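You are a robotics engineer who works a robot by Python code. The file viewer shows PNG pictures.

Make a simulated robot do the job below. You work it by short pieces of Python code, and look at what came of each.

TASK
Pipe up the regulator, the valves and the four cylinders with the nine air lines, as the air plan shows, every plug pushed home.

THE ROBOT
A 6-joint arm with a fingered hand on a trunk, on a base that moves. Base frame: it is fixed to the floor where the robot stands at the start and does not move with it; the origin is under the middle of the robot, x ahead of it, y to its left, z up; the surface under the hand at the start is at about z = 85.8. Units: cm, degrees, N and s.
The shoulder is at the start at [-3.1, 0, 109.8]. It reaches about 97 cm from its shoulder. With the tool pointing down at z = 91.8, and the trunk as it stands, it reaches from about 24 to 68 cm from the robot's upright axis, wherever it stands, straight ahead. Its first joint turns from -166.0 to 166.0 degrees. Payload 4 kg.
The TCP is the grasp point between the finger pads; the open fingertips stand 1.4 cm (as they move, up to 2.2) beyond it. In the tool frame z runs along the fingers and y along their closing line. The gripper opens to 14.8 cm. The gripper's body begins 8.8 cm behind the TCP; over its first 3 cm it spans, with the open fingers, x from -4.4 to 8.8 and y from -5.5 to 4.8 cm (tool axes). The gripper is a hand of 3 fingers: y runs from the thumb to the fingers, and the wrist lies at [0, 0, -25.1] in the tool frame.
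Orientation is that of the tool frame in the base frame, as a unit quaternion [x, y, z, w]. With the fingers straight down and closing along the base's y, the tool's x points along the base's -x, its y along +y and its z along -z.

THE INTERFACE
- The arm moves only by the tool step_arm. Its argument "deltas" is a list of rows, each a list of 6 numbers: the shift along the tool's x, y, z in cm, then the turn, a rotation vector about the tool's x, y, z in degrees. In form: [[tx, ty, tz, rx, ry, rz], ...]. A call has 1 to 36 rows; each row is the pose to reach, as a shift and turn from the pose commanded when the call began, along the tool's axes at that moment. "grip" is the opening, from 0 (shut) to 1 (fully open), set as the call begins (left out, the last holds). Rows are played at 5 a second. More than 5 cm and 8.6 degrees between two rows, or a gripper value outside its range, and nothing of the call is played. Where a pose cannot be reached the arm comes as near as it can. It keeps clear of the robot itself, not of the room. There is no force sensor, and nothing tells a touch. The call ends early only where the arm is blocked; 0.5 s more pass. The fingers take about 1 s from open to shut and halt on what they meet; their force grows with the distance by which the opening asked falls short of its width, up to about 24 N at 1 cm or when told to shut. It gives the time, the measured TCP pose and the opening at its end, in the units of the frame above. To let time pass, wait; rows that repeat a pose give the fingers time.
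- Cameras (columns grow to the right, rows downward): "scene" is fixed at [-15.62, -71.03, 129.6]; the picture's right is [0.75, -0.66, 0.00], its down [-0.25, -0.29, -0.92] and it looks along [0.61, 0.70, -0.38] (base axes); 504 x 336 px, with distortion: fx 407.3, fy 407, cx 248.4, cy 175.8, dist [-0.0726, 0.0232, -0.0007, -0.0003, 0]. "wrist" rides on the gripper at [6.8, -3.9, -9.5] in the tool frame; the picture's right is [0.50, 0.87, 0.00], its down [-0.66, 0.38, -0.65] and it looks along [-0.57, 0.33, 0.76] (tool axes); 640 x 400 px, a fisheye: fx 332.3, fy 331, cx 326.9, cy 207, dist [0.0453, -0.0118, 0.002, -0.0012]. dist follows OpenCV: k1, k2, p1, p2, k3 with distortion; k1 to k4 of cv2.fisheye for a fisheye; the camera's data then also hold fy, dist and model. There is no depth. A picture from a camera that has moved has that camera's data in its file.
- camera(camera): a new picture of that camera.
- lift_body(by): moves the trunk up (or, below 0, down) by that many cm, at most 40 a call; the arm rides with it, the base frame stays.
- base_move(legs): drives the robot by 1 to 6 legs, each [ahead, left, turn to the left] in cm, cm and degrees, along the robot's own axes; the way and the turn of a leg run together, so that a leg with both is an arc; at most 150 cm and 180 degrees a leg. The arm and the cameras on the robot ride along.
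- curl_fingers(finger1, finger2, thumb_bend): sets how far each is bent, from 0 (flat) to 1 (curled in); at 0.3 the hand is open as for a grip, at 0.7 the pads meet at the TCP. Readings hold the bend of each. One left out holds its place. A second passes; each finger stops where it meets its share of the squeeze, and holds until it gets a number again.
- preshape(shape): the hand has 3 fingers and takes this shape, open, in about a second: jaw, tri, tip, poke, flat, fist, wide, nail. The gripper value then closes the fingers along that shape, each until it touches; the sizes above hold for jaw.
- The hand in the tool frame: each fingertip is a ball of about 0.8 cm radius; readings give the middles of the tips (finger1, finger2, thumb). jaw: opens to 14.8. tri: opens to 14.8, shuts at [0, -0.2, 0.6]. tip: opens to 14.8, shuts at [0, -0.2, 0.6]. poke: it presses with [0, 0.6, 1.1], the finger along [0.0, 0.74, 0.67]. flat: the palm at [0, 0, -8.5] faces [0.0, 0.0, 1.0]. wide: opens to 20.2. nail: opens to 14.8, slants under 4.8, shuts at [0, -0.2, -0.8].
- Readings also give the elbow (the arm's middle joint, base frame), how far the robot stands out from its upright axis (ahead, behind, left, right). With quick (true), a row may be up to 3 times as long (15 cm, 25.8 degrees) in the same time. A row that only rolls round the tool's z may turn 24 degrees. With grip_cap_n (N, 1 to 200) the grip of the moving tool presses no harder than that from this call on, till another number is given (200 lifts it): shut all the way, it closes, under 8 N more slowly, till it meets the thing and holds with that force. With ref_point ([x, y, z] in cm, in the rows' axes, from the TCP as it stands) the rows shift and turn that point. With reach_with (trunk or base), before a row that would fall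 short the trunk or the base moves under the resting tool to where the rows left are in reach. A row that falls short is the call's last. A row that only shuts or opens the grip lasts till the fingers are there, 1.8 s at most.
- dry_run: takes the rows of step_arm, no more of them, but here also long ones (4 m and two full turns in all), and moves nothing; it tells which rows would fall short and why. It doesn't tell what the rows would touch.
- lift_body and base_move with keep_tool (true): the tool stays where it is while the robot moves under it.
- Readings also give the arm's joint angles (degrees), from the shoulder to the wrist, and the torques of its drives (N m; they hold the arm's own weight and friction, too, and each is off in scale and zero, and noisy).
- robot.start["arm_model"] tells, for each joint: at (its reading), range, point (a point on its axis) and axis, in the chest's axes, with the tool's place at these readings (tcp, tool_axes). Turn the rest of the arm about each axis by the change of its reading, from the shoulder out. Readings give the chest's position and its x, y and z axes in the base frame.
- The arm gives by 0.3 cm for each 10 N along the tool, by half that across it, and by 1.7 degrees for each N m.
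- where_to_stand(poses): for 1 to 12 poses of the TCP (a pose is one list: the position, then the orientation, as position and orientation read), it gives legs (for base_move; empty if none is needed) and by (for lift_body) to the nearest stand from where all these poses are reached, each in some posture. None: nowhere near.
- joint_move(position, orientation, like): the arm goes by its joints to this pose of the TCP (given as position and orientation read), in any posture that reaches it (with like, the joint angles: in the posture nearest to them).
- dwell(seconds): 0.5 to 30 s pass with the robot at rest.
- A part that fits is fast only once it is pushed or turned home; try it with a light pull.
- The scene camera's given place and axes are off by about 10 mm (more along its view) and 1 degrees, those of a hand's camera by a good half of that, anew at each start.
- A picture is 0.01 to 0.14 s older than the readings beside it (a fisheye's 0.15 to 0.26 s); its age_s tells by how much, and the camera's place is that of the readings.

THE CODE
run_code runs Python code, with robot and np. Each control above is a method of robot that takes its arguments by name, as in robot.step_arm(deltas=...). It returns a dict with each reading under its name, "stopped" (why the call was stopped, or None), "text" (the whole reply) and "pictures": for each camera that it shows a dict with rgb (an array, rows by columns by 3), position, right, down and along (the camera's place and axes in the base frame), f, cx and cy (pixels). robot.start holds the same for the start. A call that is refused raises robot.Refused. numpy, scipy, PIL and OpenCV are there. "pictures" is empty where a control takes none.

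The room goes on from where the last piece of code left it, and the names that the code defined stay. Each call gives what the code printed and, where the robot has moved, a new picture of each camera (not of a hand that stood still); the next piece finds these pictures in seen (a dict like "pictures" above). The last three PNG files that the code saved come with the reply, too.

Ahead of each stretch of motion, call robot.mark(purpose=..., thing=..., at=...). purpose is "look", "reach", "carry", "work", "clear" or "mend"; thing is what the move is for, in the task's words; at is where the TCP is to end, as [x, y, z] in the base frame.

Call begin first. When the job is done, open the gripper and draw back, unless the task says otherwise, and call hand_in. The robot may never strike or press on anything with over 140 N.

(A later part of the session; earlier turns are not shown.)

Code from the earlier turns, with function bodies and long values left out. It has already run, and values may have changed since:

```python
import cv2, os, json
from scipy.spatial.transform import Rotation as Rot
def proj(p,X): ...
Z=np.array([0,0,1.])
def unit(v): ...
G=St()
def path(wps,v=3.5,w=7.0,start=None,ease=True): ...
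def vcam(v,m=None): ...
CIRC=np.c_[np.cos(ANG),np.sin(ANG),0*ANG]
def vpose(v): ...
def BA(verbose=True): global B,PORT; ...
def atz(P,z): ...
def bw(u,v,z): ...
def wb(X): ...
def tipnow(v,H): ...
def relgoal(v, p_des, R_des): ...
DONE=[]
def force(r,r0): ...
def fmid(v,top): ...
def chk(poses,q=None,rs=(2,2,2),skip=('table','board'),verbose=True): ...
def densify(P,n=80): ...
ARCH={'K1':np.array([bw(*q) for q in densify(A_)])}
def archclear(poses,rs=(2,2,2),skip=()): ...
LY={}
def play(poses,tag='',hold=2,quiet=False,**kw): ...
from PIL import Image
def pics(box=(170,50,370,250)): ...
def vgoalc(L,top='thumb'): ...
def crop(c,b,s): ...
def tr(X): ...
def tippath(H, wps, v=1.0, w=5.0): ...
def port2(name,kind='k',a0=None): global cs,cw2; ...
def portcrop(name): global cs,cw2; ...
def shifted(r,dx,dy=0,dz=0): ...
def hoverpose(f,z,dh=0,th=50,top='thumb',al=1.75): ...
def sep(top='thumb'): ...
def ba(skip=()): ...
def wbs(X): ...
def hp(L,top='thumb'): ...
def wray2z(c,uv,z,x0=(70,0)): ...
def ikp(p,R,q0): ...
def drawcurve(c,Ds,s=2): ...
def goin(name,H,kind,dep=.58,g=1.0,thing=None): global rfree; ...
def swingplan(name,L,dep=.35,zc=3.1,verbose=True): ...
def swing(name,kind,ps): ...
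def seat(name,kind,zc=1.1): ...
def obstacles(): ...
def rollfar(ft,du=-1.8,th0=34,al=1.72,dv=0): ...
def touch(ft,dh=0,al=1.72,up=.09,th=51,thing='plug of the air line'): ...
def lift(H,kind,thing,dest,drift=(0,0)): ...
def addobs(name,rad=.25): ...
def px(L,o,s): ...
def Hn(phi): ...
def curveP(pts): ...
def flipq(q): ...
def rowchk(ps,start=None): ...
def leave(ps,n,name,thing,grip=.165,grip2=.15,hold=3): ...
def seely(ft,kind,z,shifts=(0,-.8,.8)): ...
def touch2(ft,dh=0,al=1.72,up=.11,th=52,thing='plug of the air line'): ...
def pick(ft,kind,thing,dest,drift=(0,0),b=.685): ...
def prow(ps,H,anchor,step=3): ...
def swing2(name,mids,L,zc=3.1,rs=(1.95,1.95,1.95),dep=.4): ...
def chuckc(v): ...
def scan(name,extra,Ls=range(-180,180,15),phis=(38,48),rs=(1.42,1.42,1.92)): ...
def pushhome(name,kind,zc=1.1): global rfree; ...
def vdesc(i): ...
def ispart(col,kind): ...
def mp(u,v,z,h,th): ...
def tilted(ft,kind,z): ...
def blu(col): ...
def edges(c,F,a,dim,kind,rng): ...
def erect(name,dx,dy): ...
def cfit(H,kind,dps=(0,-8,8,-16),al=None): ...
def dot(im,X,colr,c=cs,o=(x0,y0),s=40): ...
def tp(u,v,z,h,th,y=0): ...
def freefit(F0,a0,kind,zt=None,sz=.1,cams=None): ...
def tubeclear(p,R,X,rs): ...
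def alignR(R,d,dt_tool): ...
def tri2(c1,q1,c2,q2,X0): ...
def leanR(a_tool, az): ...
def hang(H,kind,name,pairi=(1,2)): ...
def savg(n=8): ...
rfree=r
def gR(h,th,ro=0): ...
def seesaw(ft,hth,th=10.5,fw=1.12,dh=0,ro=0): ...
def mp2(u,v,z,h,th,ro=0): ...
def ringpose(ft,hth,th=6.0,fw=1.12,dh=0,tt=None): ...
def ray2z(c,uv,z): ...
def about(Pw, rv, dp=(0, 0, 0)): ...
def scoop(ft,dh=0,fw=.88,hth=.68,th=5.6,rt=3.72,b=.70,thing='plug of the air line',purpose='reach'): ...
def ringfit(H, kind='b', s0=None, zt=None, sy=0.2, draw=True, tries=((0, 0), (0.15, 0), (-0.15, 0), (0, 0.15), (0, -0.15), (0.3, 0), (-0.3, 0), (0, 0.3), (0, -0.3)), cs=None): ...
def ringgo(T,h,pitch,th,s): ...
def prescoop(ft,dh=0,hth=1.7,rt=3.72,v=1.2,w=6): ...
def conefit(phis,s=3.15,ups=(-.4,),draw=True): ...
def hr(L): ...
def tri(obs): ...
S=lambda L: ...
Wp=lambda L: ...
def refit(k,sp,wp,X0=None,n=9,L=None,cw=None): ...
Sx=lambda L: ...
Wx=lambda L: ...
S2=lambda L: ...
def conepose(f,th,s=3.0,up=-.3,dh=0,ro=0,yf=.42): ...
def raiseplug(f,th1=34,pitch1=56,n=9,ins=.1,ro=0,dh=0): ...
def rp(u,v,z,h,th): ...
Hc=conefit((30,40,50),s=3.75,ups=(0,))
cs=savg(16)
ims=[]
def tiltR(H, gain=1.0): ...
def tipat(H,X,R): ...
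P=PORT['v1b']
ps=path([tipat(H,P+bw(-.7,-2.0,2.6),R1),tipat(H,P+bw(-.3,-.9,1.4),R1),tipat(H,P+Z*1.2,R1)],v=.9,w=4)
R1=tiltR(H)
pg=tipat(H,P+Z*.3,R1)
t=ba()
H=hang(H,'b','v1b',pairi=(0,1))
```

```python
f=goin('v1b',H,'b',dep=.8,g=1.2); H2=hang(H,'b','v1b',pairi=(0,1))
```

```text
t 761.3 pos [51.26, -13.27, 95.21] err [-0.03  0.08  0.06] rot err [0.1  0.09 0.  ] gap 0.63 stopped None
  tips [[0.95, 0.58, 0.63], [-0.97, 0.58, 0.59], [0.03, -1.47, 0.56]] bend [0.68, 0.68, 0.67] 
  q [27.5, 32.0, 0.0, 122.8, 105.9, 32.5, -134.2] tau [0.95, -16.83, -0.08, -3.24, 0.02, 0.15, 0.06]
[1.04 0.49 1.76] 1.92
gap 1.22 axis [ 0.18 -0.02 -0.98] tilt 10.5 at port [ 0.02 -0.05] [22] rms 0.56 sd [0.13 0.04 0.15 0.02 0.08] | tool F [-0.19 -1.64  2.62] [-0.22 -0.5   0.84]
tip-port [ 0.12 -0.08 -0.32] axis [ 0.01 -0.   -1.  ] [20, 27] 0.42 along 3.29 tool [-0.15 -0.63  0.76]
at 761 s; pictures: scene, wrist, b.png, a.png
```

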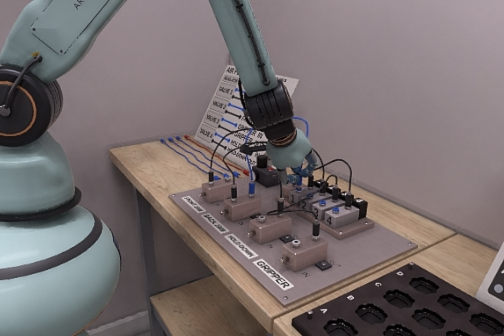

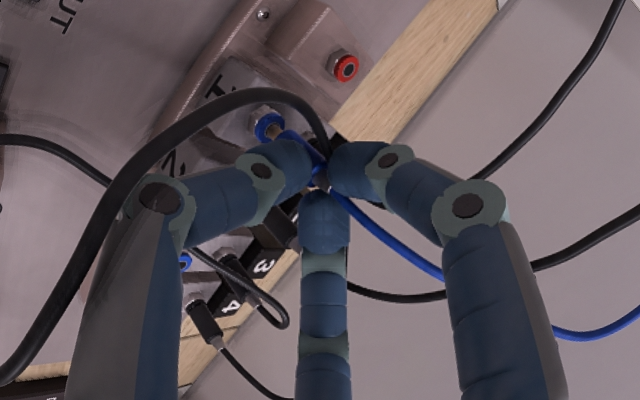

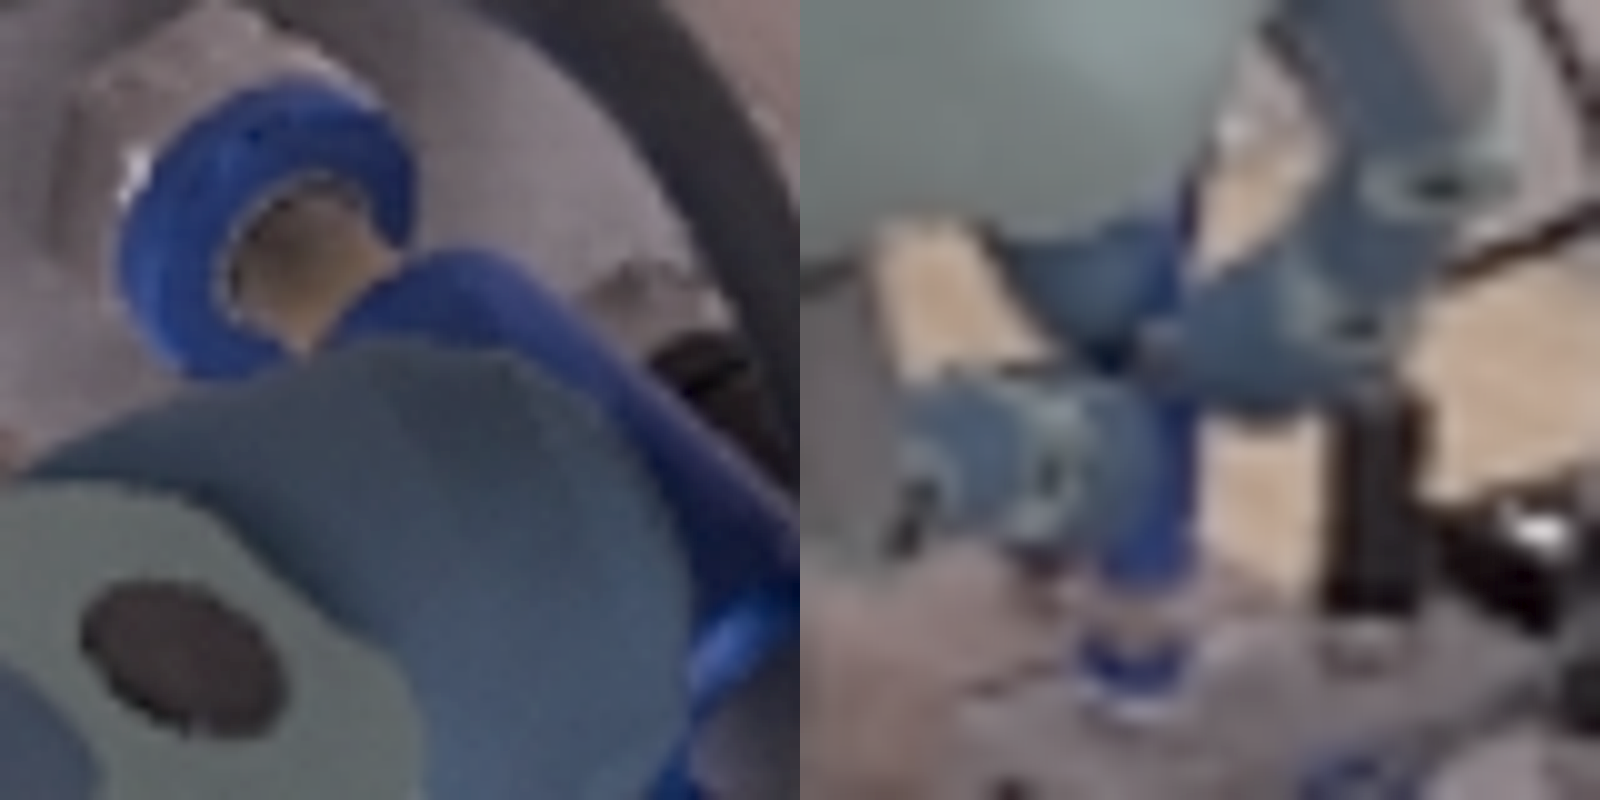

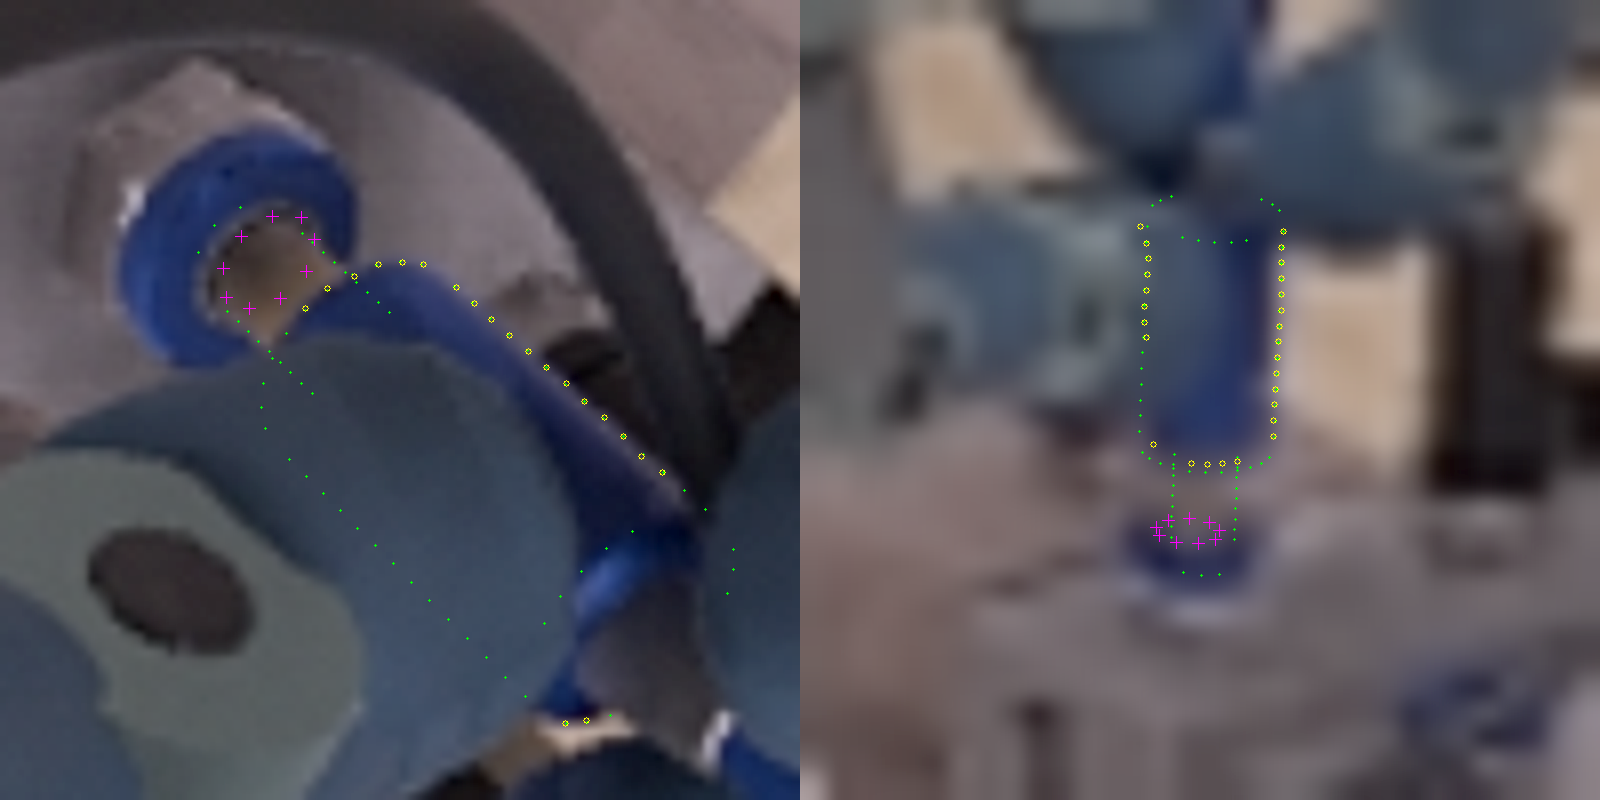

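```python
p1=G.p-Z*.75+bw(-.06,.04,0)
play(path([(p1,G.R)],v=.25,ease=False),tag='press',hold=2); print(force(G.r,rfree),sep()); H2=hang(H2,'b','v1b',pairi=(0,1))
```

```text
t 762.9 pos [51.16, -13.19, 94.56] err [-0.07  0.11  0.16] rot err [-0.11  0.06  0.1 ] gap 0.52 stopped None
  tips [[0.79, 0.39, 0.5], [-0.9, 0.42, 0.68], [-0.1, -1.42, 0.69]] bend [0.7, 0.68, 0.68] 
  q [27.4, 32.8, 0.0, 123.0, 107.7, 32.7, -136.2] tau [-0.34, -14.68, -0.14, -1.59, -0.16, -0.1, 0.02]
[ 0.68 -1.34  6.1 ] 1.7
tip-port [ 0.01  0.01 -1.64] axis [-0.01  0.02 -1.  ] [20, 28] 0.45 along 3.87 tool [-0.12 -0.65  0.75]
at 763 s; pictures: scene, wrist, a.png
```

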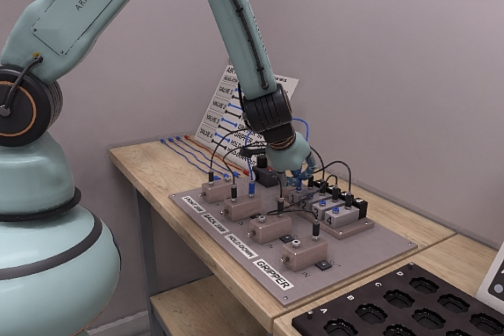

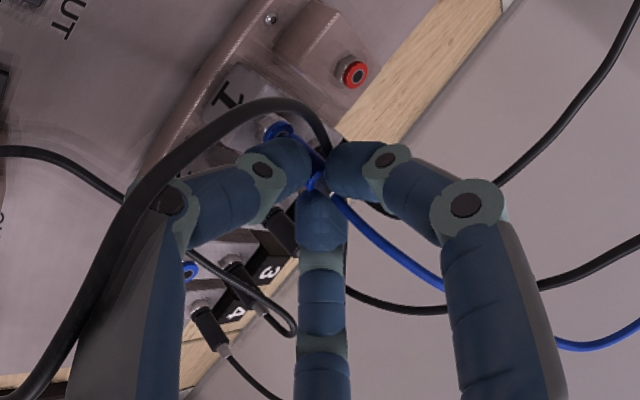

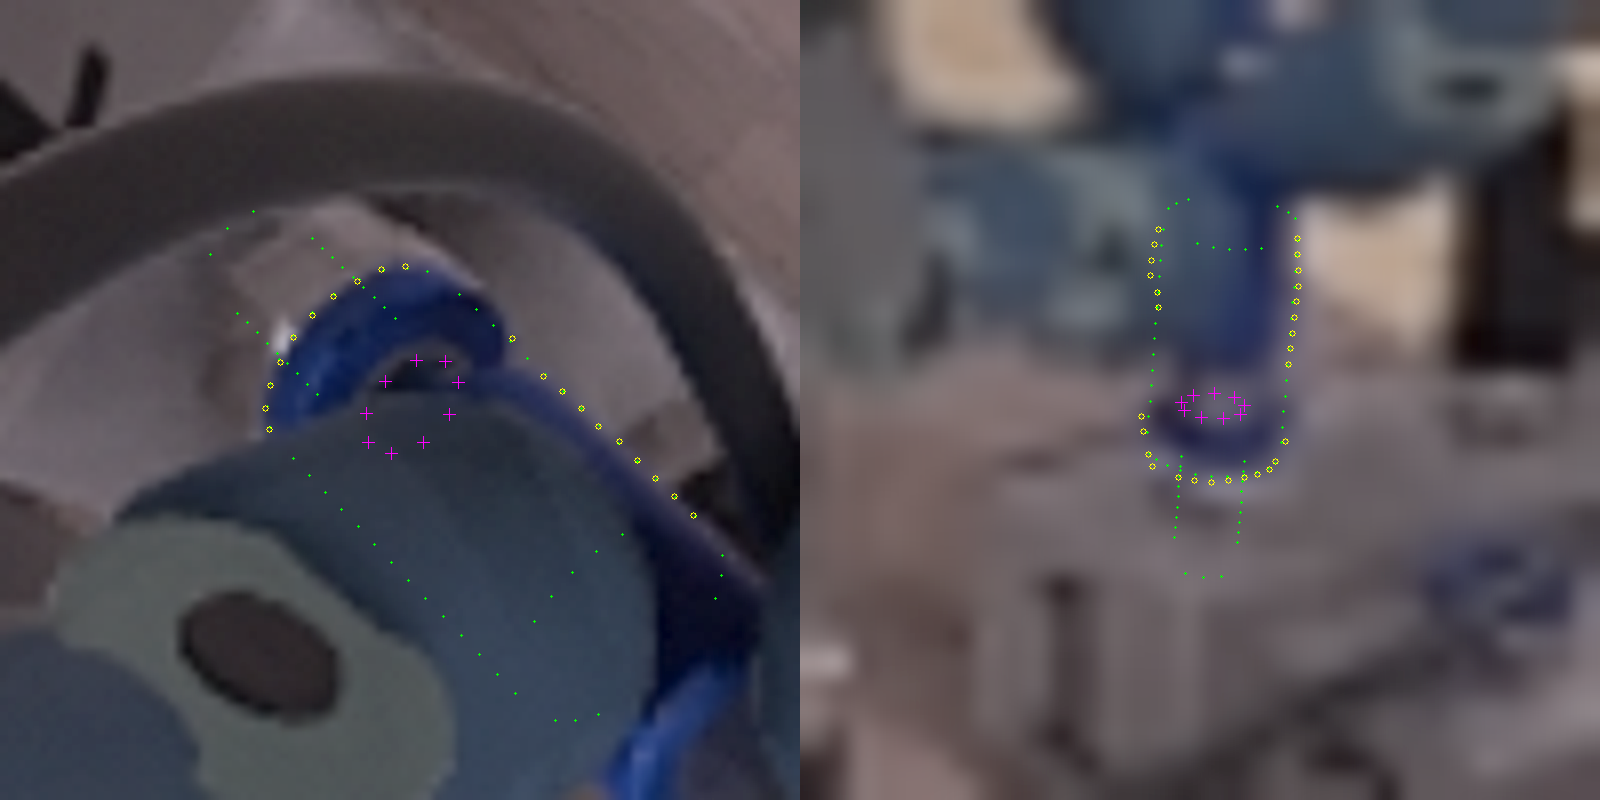

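```python
vw=G.views[-1]; p,R=vpose(vw); print('f-line over port',wb(p+R.apply(fmid(vw,'thumb'))-P),'thumb',wb(p+R.apply(vw['tips'][2])-P))
ps=swingplan('v1b',180,dep=.6,zc=2.95)
```

```text
f-line over port [ 0.06 -0.16  3.43] thumb [-1.23 -0.49  2.17]
plug [0.38, 0.43, 0.42, 0.38, 0.38, 0.41, 0.46, 0.51, 0.52] (0.25, 'f2.1', 'P_v2k') [(-1.0, 'f1.0', 'K1', 8), (-1.0, 'th.0', 'K3', 2)]
rows 9 end q [14. 38.  0. 95.  1. 43. -5.] min margin [138.  80.  99.  25.  60.  72.  42.] min q6 19 max step 26 err 0.02 clear ((0.67, 'f2.1', 'P_v2k'), 8)
at 763 s; pictures: none, as the robot has not moved
```

```python
ps=swingplan('v1b',174,dep=.6,zc=2.95)
f=swing('v1b','b',ps); pics()
```

```text
plug [0.38, 0.43, 0.41, 0.37, 0.37, 0.41, 0.46, 0.5, 0.52] (0.57, 'f2.1', 'P_v2k') [(-1.2, 'f1.0', 'K1', 8), (-1.1, 'th.0', 'K3', 1)]
rows 9 end q [14. 38.  0. 95.  1. 43.  1.] min margin [138.  80.  99.  25.  60.  72.  42.] min q6 18 max step 28 err 0.02 clear ((0.91, 'f2.1', 'P_v2k'), 8)
t 766.6 pos [51.7, -12.86, 93.97] err [-0.19  0.13  0.12] rot err [-0.08  0.19  0.02] gap 2.62 stopped None
  tips [[1.88, 0.96, 0.5], [-1.8, 0.97, 0.63], [-0.02, -1.99, 0.54]] bend [0.63, 0.63, 0.63] 
  q [13.9, 38.0, 0.0, 95.1, 1.4, 42.9, 0.7] tau [0.78, -21.5, 0.08, -5.47, 0.04, -0.15, 0.01]
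gap 0.74 axis [ 0.01 -0.02 -1.  ] tilt 1.2 at port [-0.02  0.01] [33] rms 0.38 sd [0.01 0.03 0.06 0.02 0.01] | tool F [0.02 0.08 2.25] [-0.02  0.02  1.  ]
TCP-port [-0.1   0.01  3.  ]
at 767 s; pictures: scene, wrist, b.png, w.png, s.png
```

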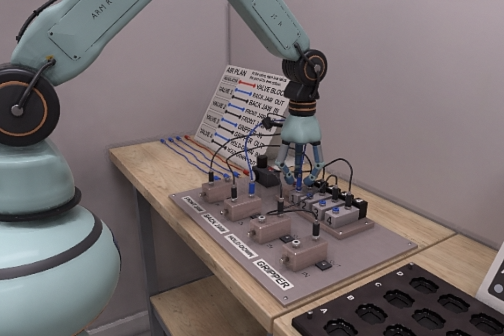

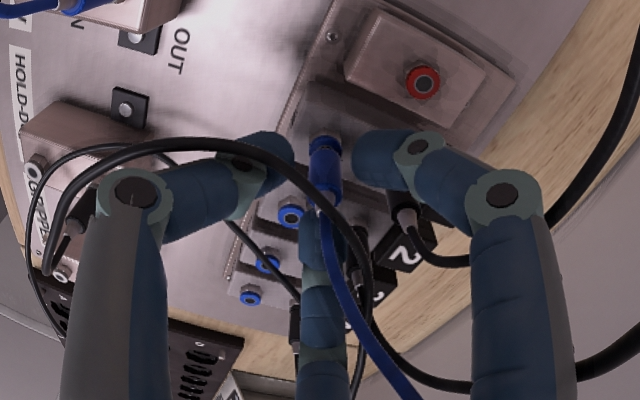

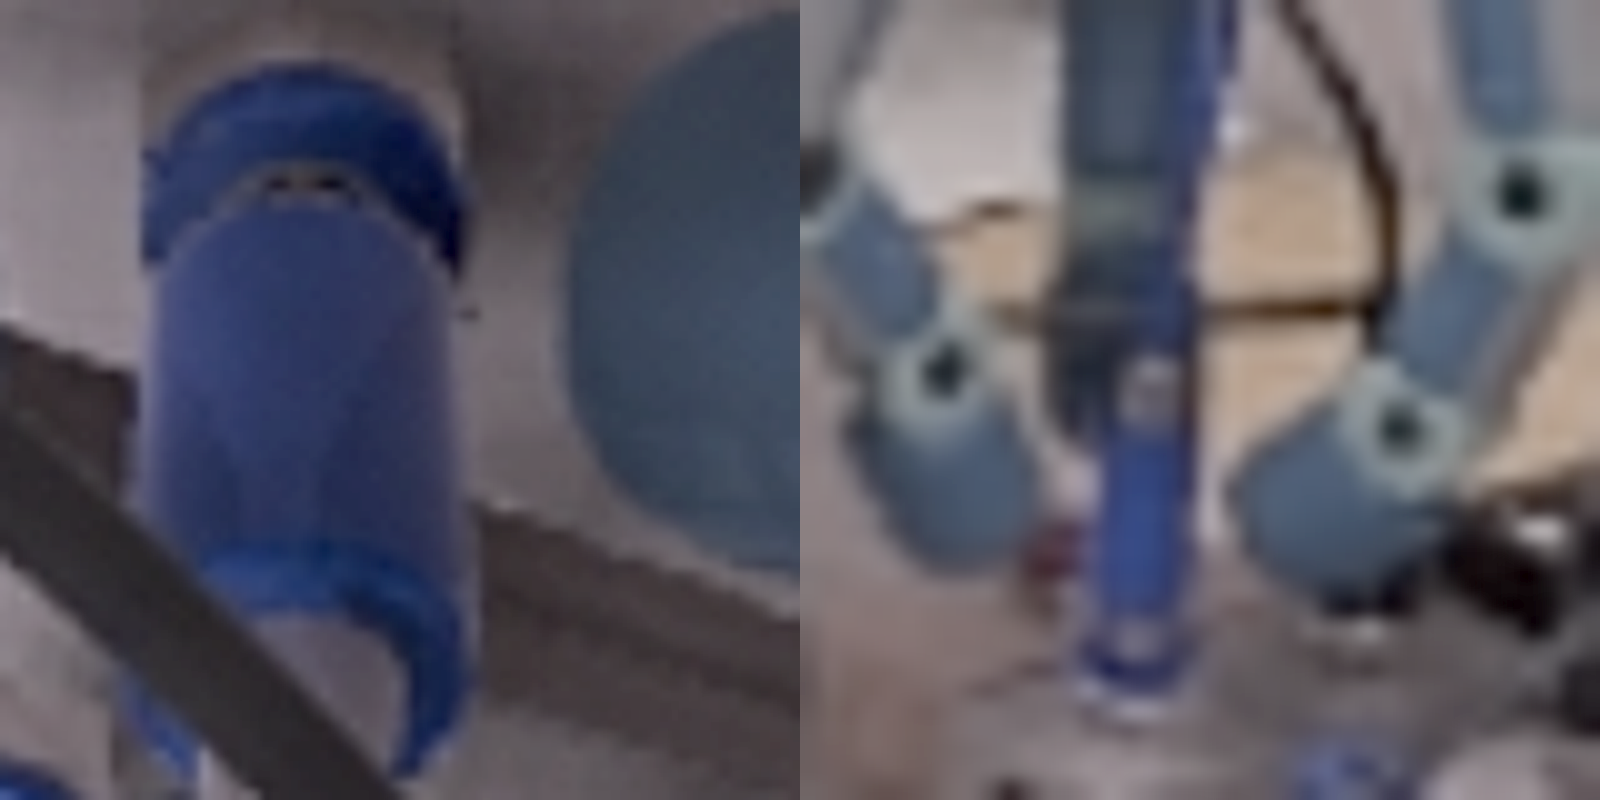

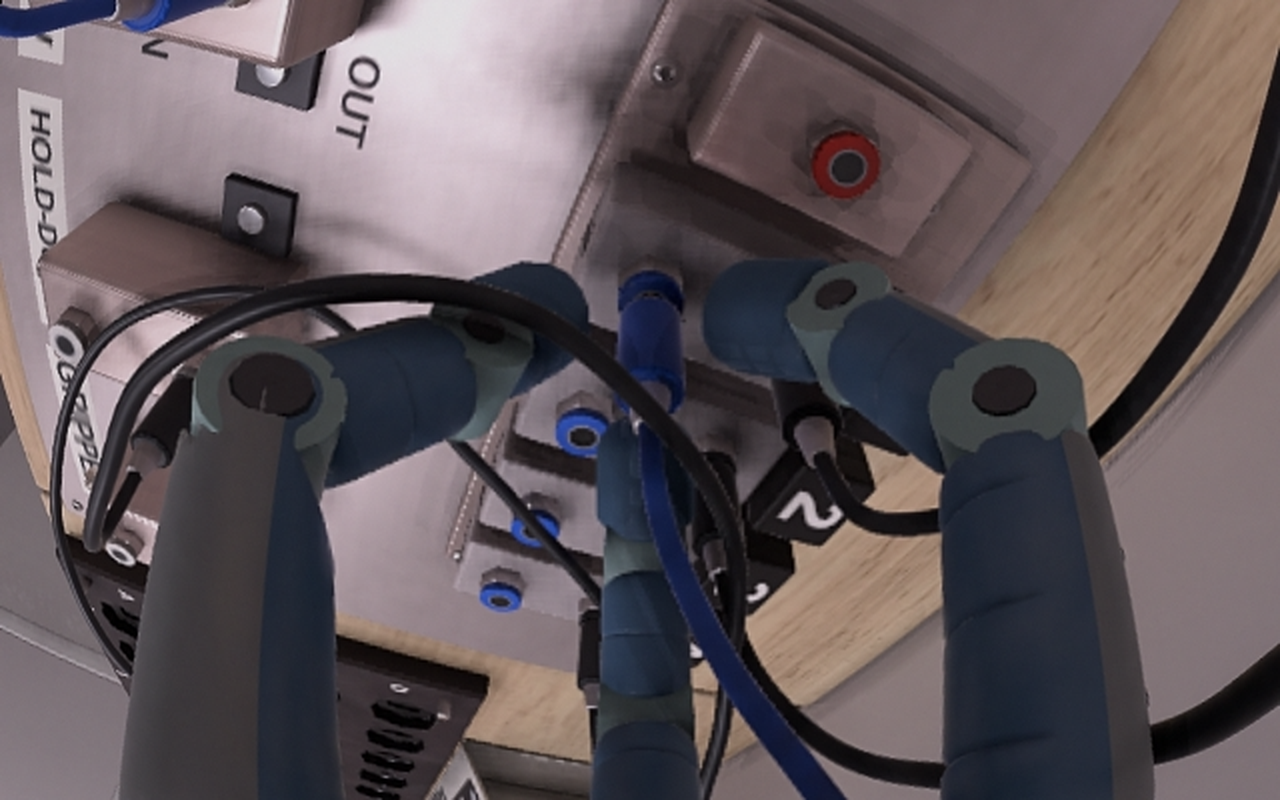

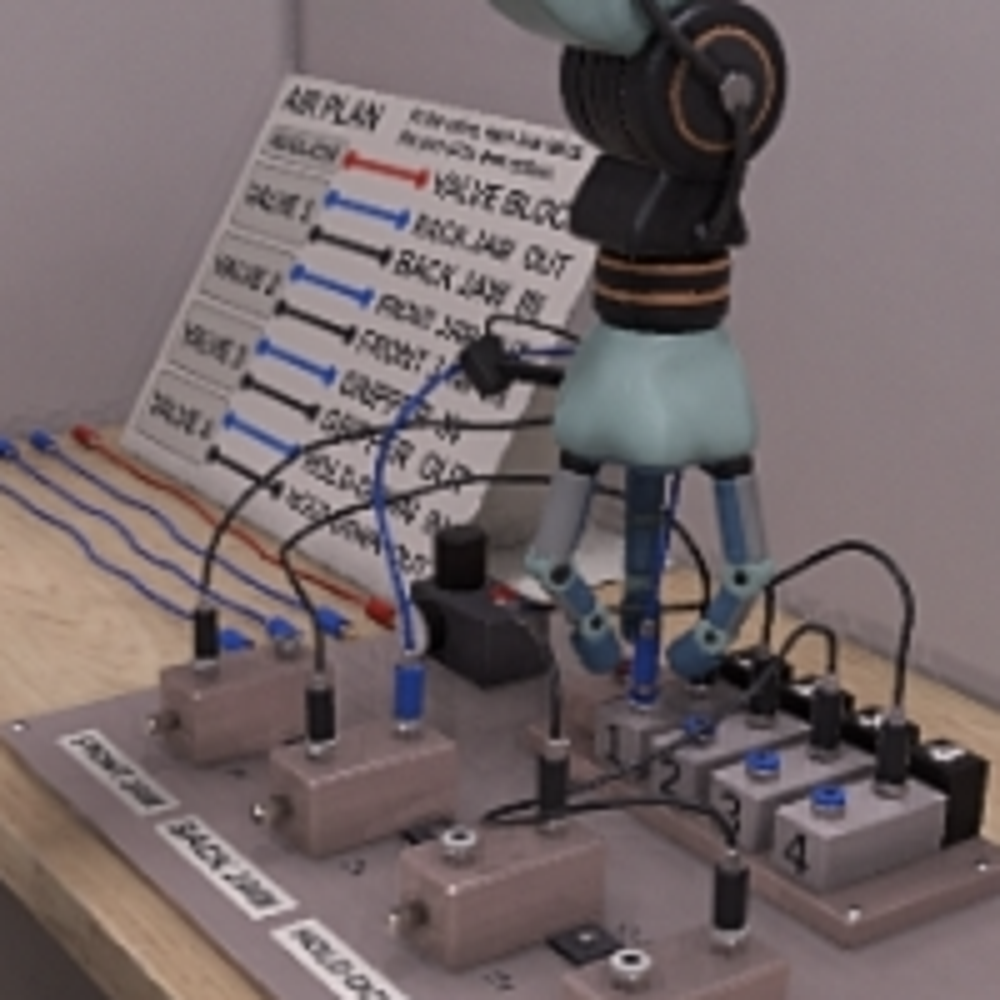

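```python
seat('v1b','b')
```

```text
t 770.4 pos [51.6, -12.92, 93.05] err [-0.17 -0.04  1.05] rot err [-0.24 -0.36 -0.14] gap 0.84 stopped None
  tips [[0.99, 0.52, 0.48], [-1.16, 0.69, 0.53], [-0.01, -0.84, 0.52]] bend [0.69, 0.68, 0.68] 
  q [13.7, 38.8, 0.0, 95.5, 1.3, 41.2, 0.9] tau [-2.21, -7.17, -0.15, 0.79, 0.65, -0.1, 0.05]
  cmd 1.10 TCP over port 2.15 force [-0.5  -4.02 25.87]
  cmd 2.77 TCP over port 2.39 force [ 1.54 -3.51 -8.97]
at 772 s; pictures: scene, wrist, a.png, b.png
```

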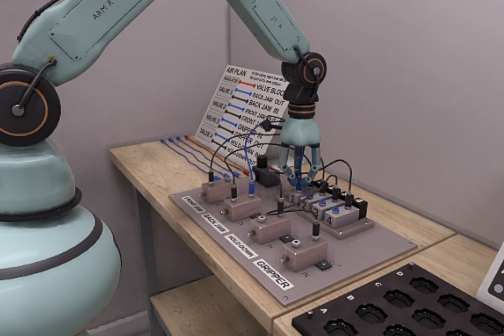

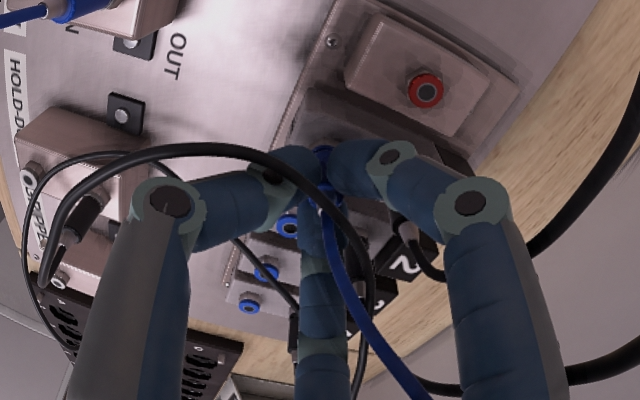

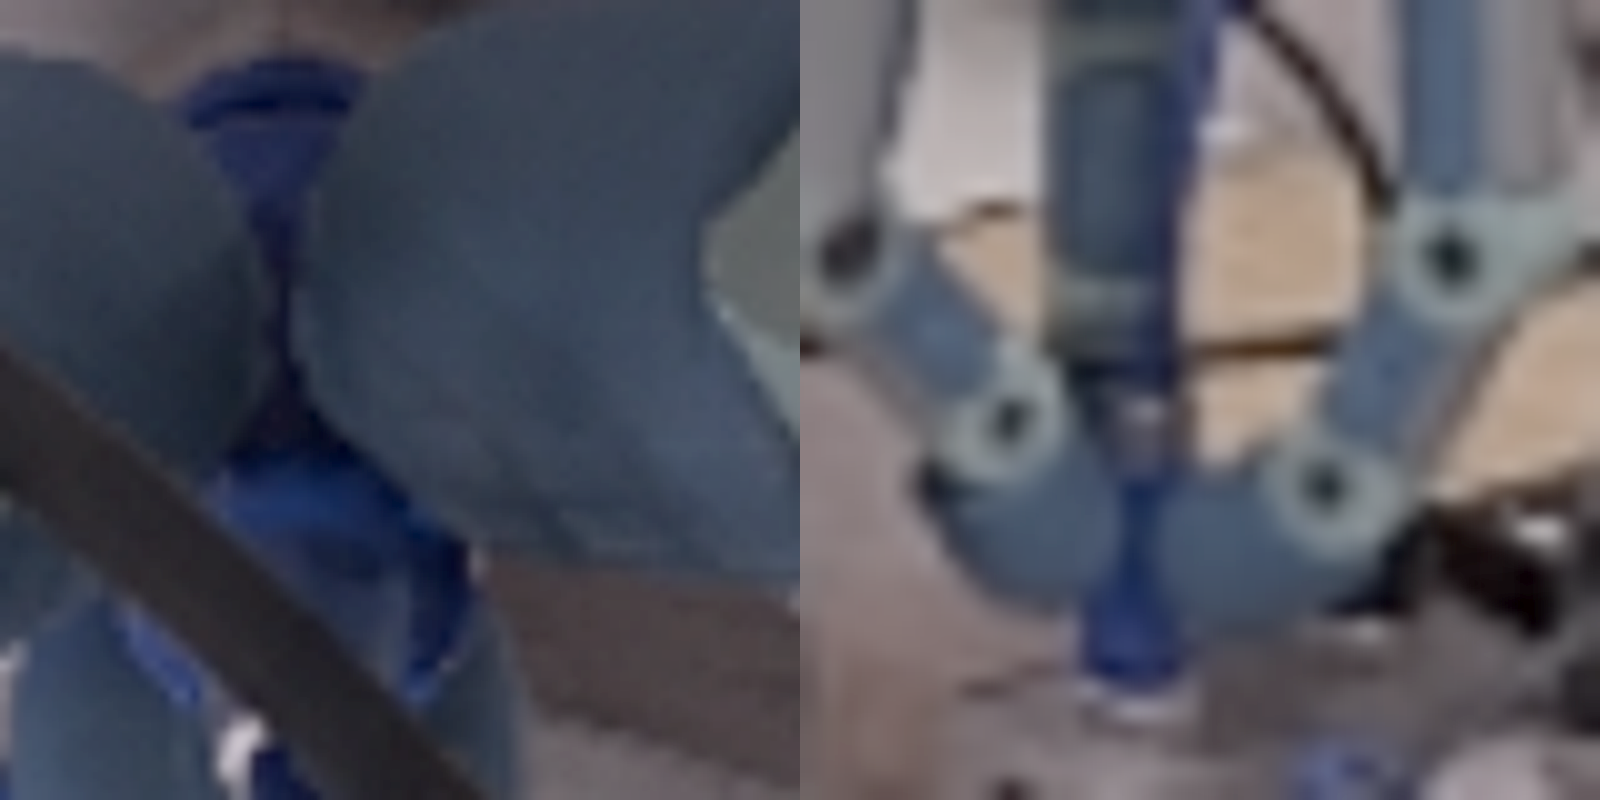

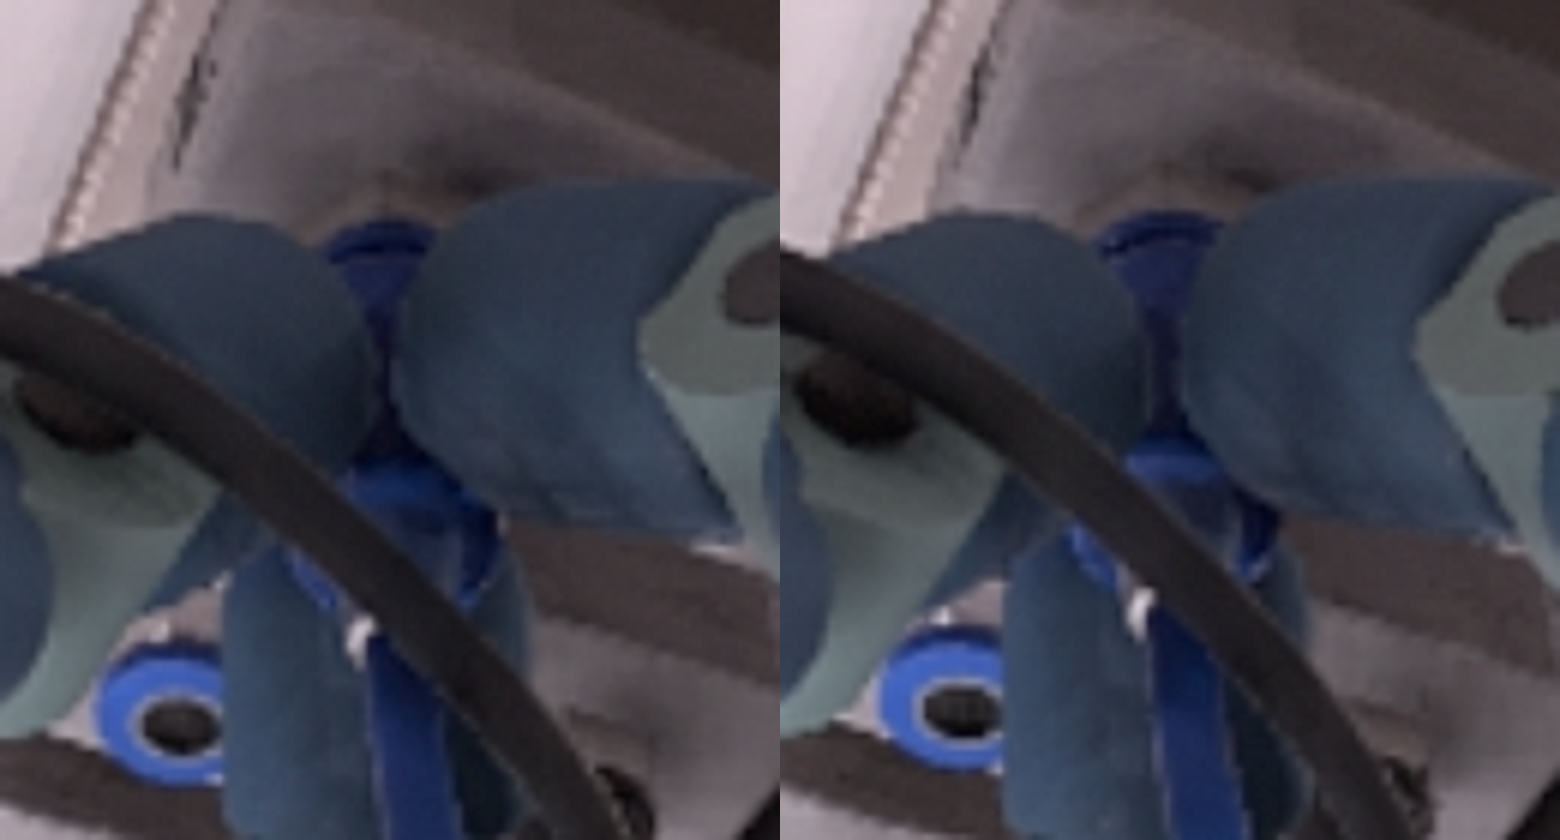

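```python
DONE.append('v1b'); D0=list(DONE)
print({k:(np.round(wb(v['F']),2),) for k,v in LY.items()} if isinstance(LY,dict) else LY)
cs=savg(12); Image.fromarray(crop(cs,(150,100,350,230),7)).save('a.png')
```

```text
{'K2': (array([39.42, 21.35, 85.66]),), 'B_a': (array([42.5 , 21.36, 85.68]),), 'B_b': (array([45.55, 21.36, 85.72]),), 'B_c': (array([48.67, 21.37, 85.7 ]),), 'B_d': (array([51.76, 21.37, 85.69]),), 'R': (array([55.03, 20.92, 85.69]),)}
at 772 s; pictures: a.png
```

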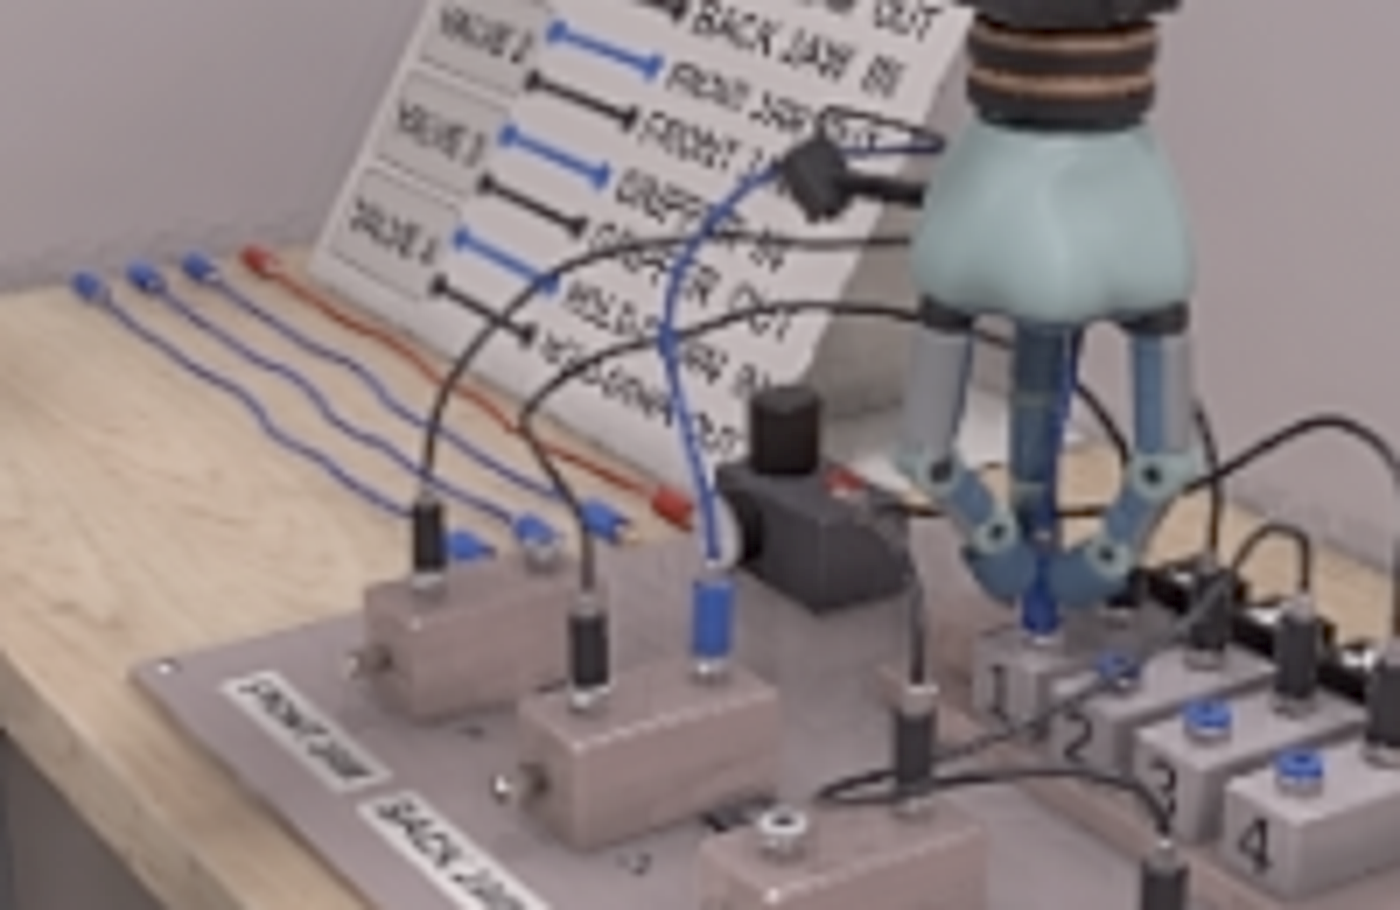

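```python
p1=atz(G.p,PORT['v1b'][2]+2.45); R1=G.R
ps=[(p1,R1)]*2+path([(p1+Z*6,R1),(p1+bw(0,0,14),R1),rp(52,1,114,190,0),rp(48,11,114,225,0)],v=2.6,w=7,start=(p1,R1)); rowchk(ps); chk(ps[3:])
robot.mark(purpose='clear',thing='air line at v1b',at=ps[-1][0].tolist())
play(ps,tag='top',hold=1,grip=.19); pics()
```

```text
max row 2.4 cm 6.6 deg
rows 15 end q [ -3.  16.   0.  94.  -0.  66. -32.] min margin [150.  83.  99.  52. 162.  47. 140.] min q6 46 max step 5 err 0.01 clear ((1.98, 'f2.2', 'P_v1b'), 0)
t 775.9 pos [48.74, 2.72, 114.62] err [-0.01  0.13  0.02] rot err [-0.1   0.05 -0.22] gap 2.83 stopped None
  tips [[1.88, 1.12, 0.59], [-1.85, 0.99, 0.65], [0.01, -2.12, 0.66]] bend [0.62, 0.62, 0.62] 
  q [-3.3, 16.0, 0.0, 94.0, -0.4, 65.7, -31.8] tau [0.25, -16.62, -0.31, -6.97, 0.02, -0.11, 0.05]
at 776 s; pictures: scene, wrist, w.png, s.png
```

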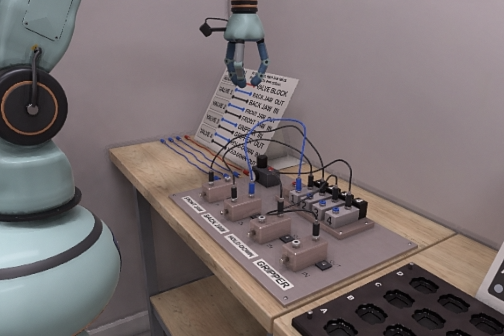

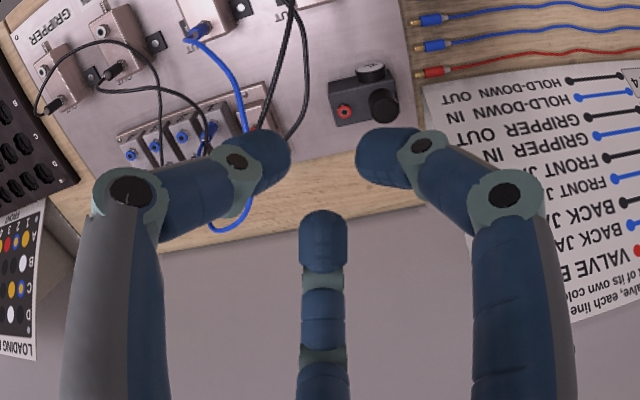

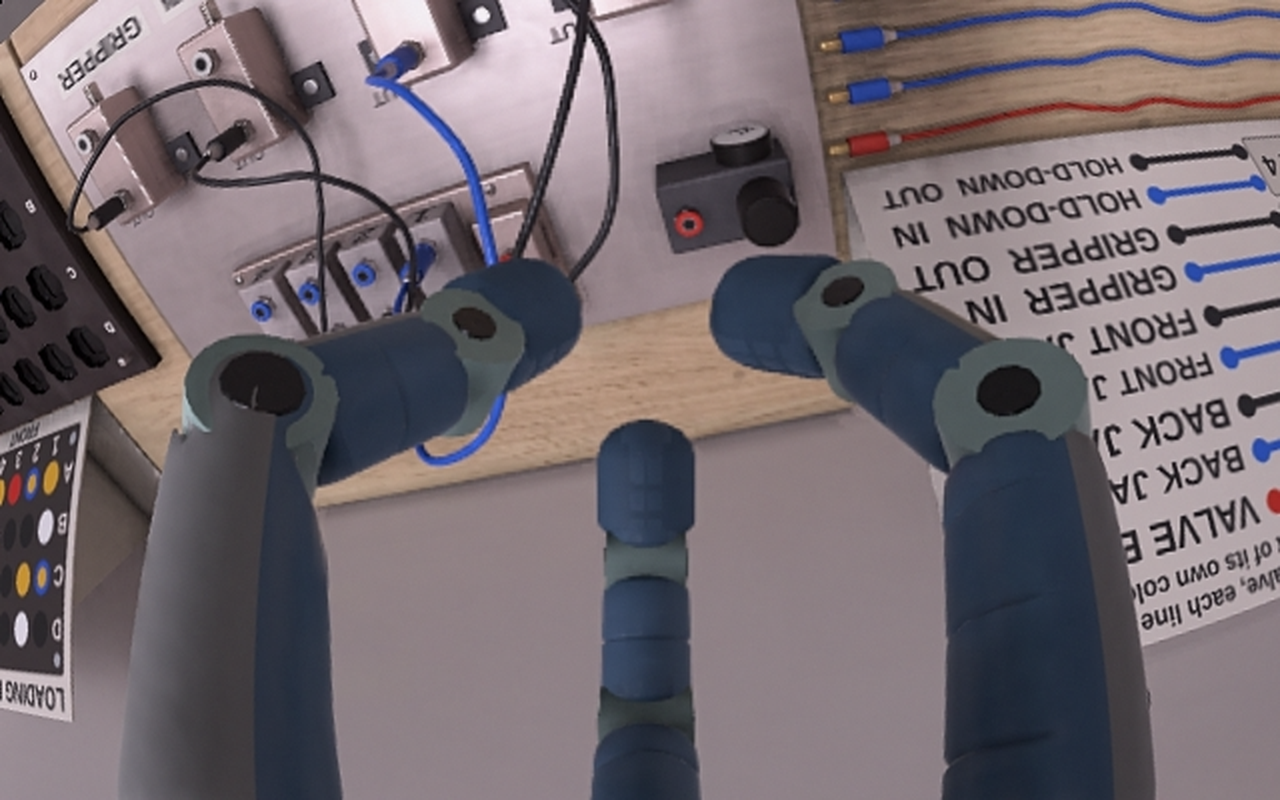

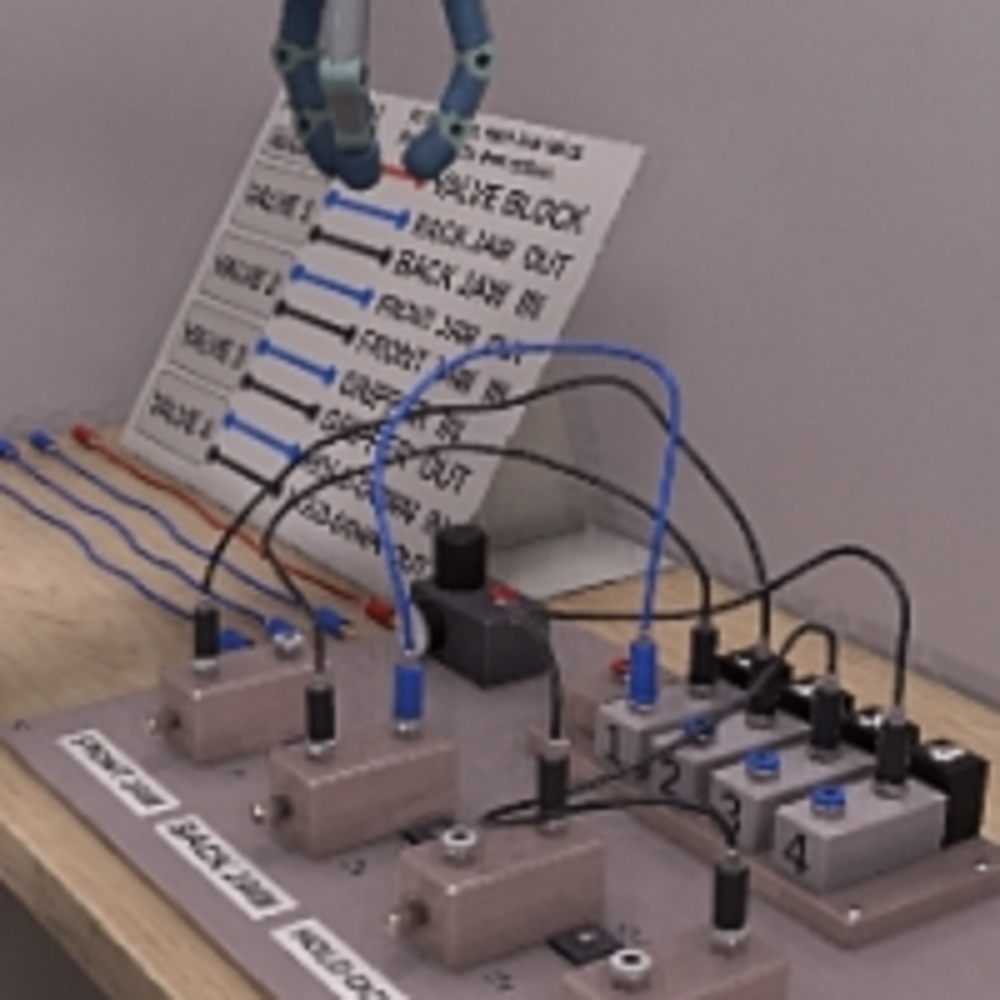

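```python
cs=savg(12); c=vcam(G.views[-1]); BB=lambda L:[bw(*x) for x in L]
refit('K2',S([(208,580),(235,520),(280,465),(340,428),(420,410),(500,402),(560,385),(610,381),(660,415),(720,490),(758,560),(766,620)]),Wp([(583,10),(570,100),(545,190),(520,255)]),X0=BB([(38,10.8,94),(39,10,98),(42,9,101),(46,7,102),(50,4,104),(54,0,104),(56,-5,100),(56.9,-8.4,94)]),L=39)
refit('K1',S([(319,640),(300,600),(270,555),(287,510),(350,472),(420,455),(490,449),(570,470),(650,510),(700,565),(706,600)]),Wp([(575,10),(605,70),(612,170),(600,240),(575,275)]),L=39)
refit('K4',S([(900,680),(905,610),(890,570),(850,550),(810,562),(770,590),(700,613),(620,617),(550,612),(548,660),(555,710)]),Wp([(197,175),(240,182),(320,178),(390,210),(413,260),(415,305)]),L=39)
refit('K3',S([(832,660),(828,632),(805,627),(780,660),(750,700),(700,735),(620,778),(550,795),(490,817),(560,812),(640,800),(700,808),(730,835)]),Wp([(72,210),(90,160),(140,105),(210,82),(280,112),(315,160),(322,250),(323,325)]),X0=BB([(42.6,-22.8,94),(41,-22,96),(38,-17,94),(39,-10,92),(44,-7,91),(50,-9,92),(55,-12,95),(56.5,-12.6,96),(56.9,-12.6,94)]),L=39,n=11)
ARCH['B1']=densify(np.array(BB([(42.6,-.4,94),(42.5,0,99),(44,2,104),(48,3,107),(53,1,107),(55,-2,103),(54,-3.8,98),(53.3,-4.2,94)])),200)
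refit('B1',S([(403,620),(385,550),(377,490),(395,425),(440,372),(510,347),(600,348),(655,365),(677,405),(668,490),(652,590)]),Wp([(372,80),(420,105),(460,150),(480,210),(490,258),(498,405),(480,440),(440,462),(422,450),(400,305)]),L=39)
Image.fromarray(drawcurve(cs,list(ARCH.values()),6)[100*6:260*6,150*6:380*6]).save('a.png'); Image.fromarray(drawcurve(c,list(ARCH.values()),3)[:800,:1300]).save('b.png')
```

```text
rms 0.19 length 39.1
K2 [(38, 11, 94), (39, 11, 97), (41, 10, 99), (44, 9, 101), (46, 8, 102), (49, 6, 103), (51, 4, 104), (53, 1, 105), (55, -1, 104), (56, -4, 102), (57, -6, 100), (57, -7, 97), (57, -8, 94)]
rms 0.33 length 38.9
K1 [(38, 0, 94), (38, 1, 97), (39, 5, 98), (40, 7, 98), (42, 9, 98), (45, 10, 99), (48, 9, 100), (51, 8, 100), (53, 5, 100), (54, 2, 100), (55, -1, 99), (57, -3, 97), (57, -4, 94)]
rms 0.42 length 39.8
K4 [(57, -17, 94), (58, -16, 97), (60, -13, 98), (60, -10, 98), (59, -7, 97), (57, -6, 95), (54, -4, 94), (51, -3, 95), (48, -3, 95), (46, -4, 96), (44, -7, 98), (43, -10, 97), (43, -12, 94)]
rms 0.51 length 40.1
K3 [(43, -23, 94), (41, -21, 96), (39, -18, 95), (38, -15, 93), (39, -12, 92), (40, -10, 90), (43, -9, 90), (47, -9, 89), (49, -9, 90), (52, -10, 92), (55, -11, 94), (56, -12, 97), (57, -13, 94)]
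rms 0.48 length 39.1
B1 [(43, 0, 94), (42, 0, 97), (43, 2, 100), (44, 4, 102), (46, 5, 104), (49, 5, 105), (52, 4, 106), (55, 2, 106), (56, 0, 105), (56, -3, 103), (55, -4, 100), (54, -4, 97), (53, -4, 94)]
at 776 s; pictures: a.png, b.png
```

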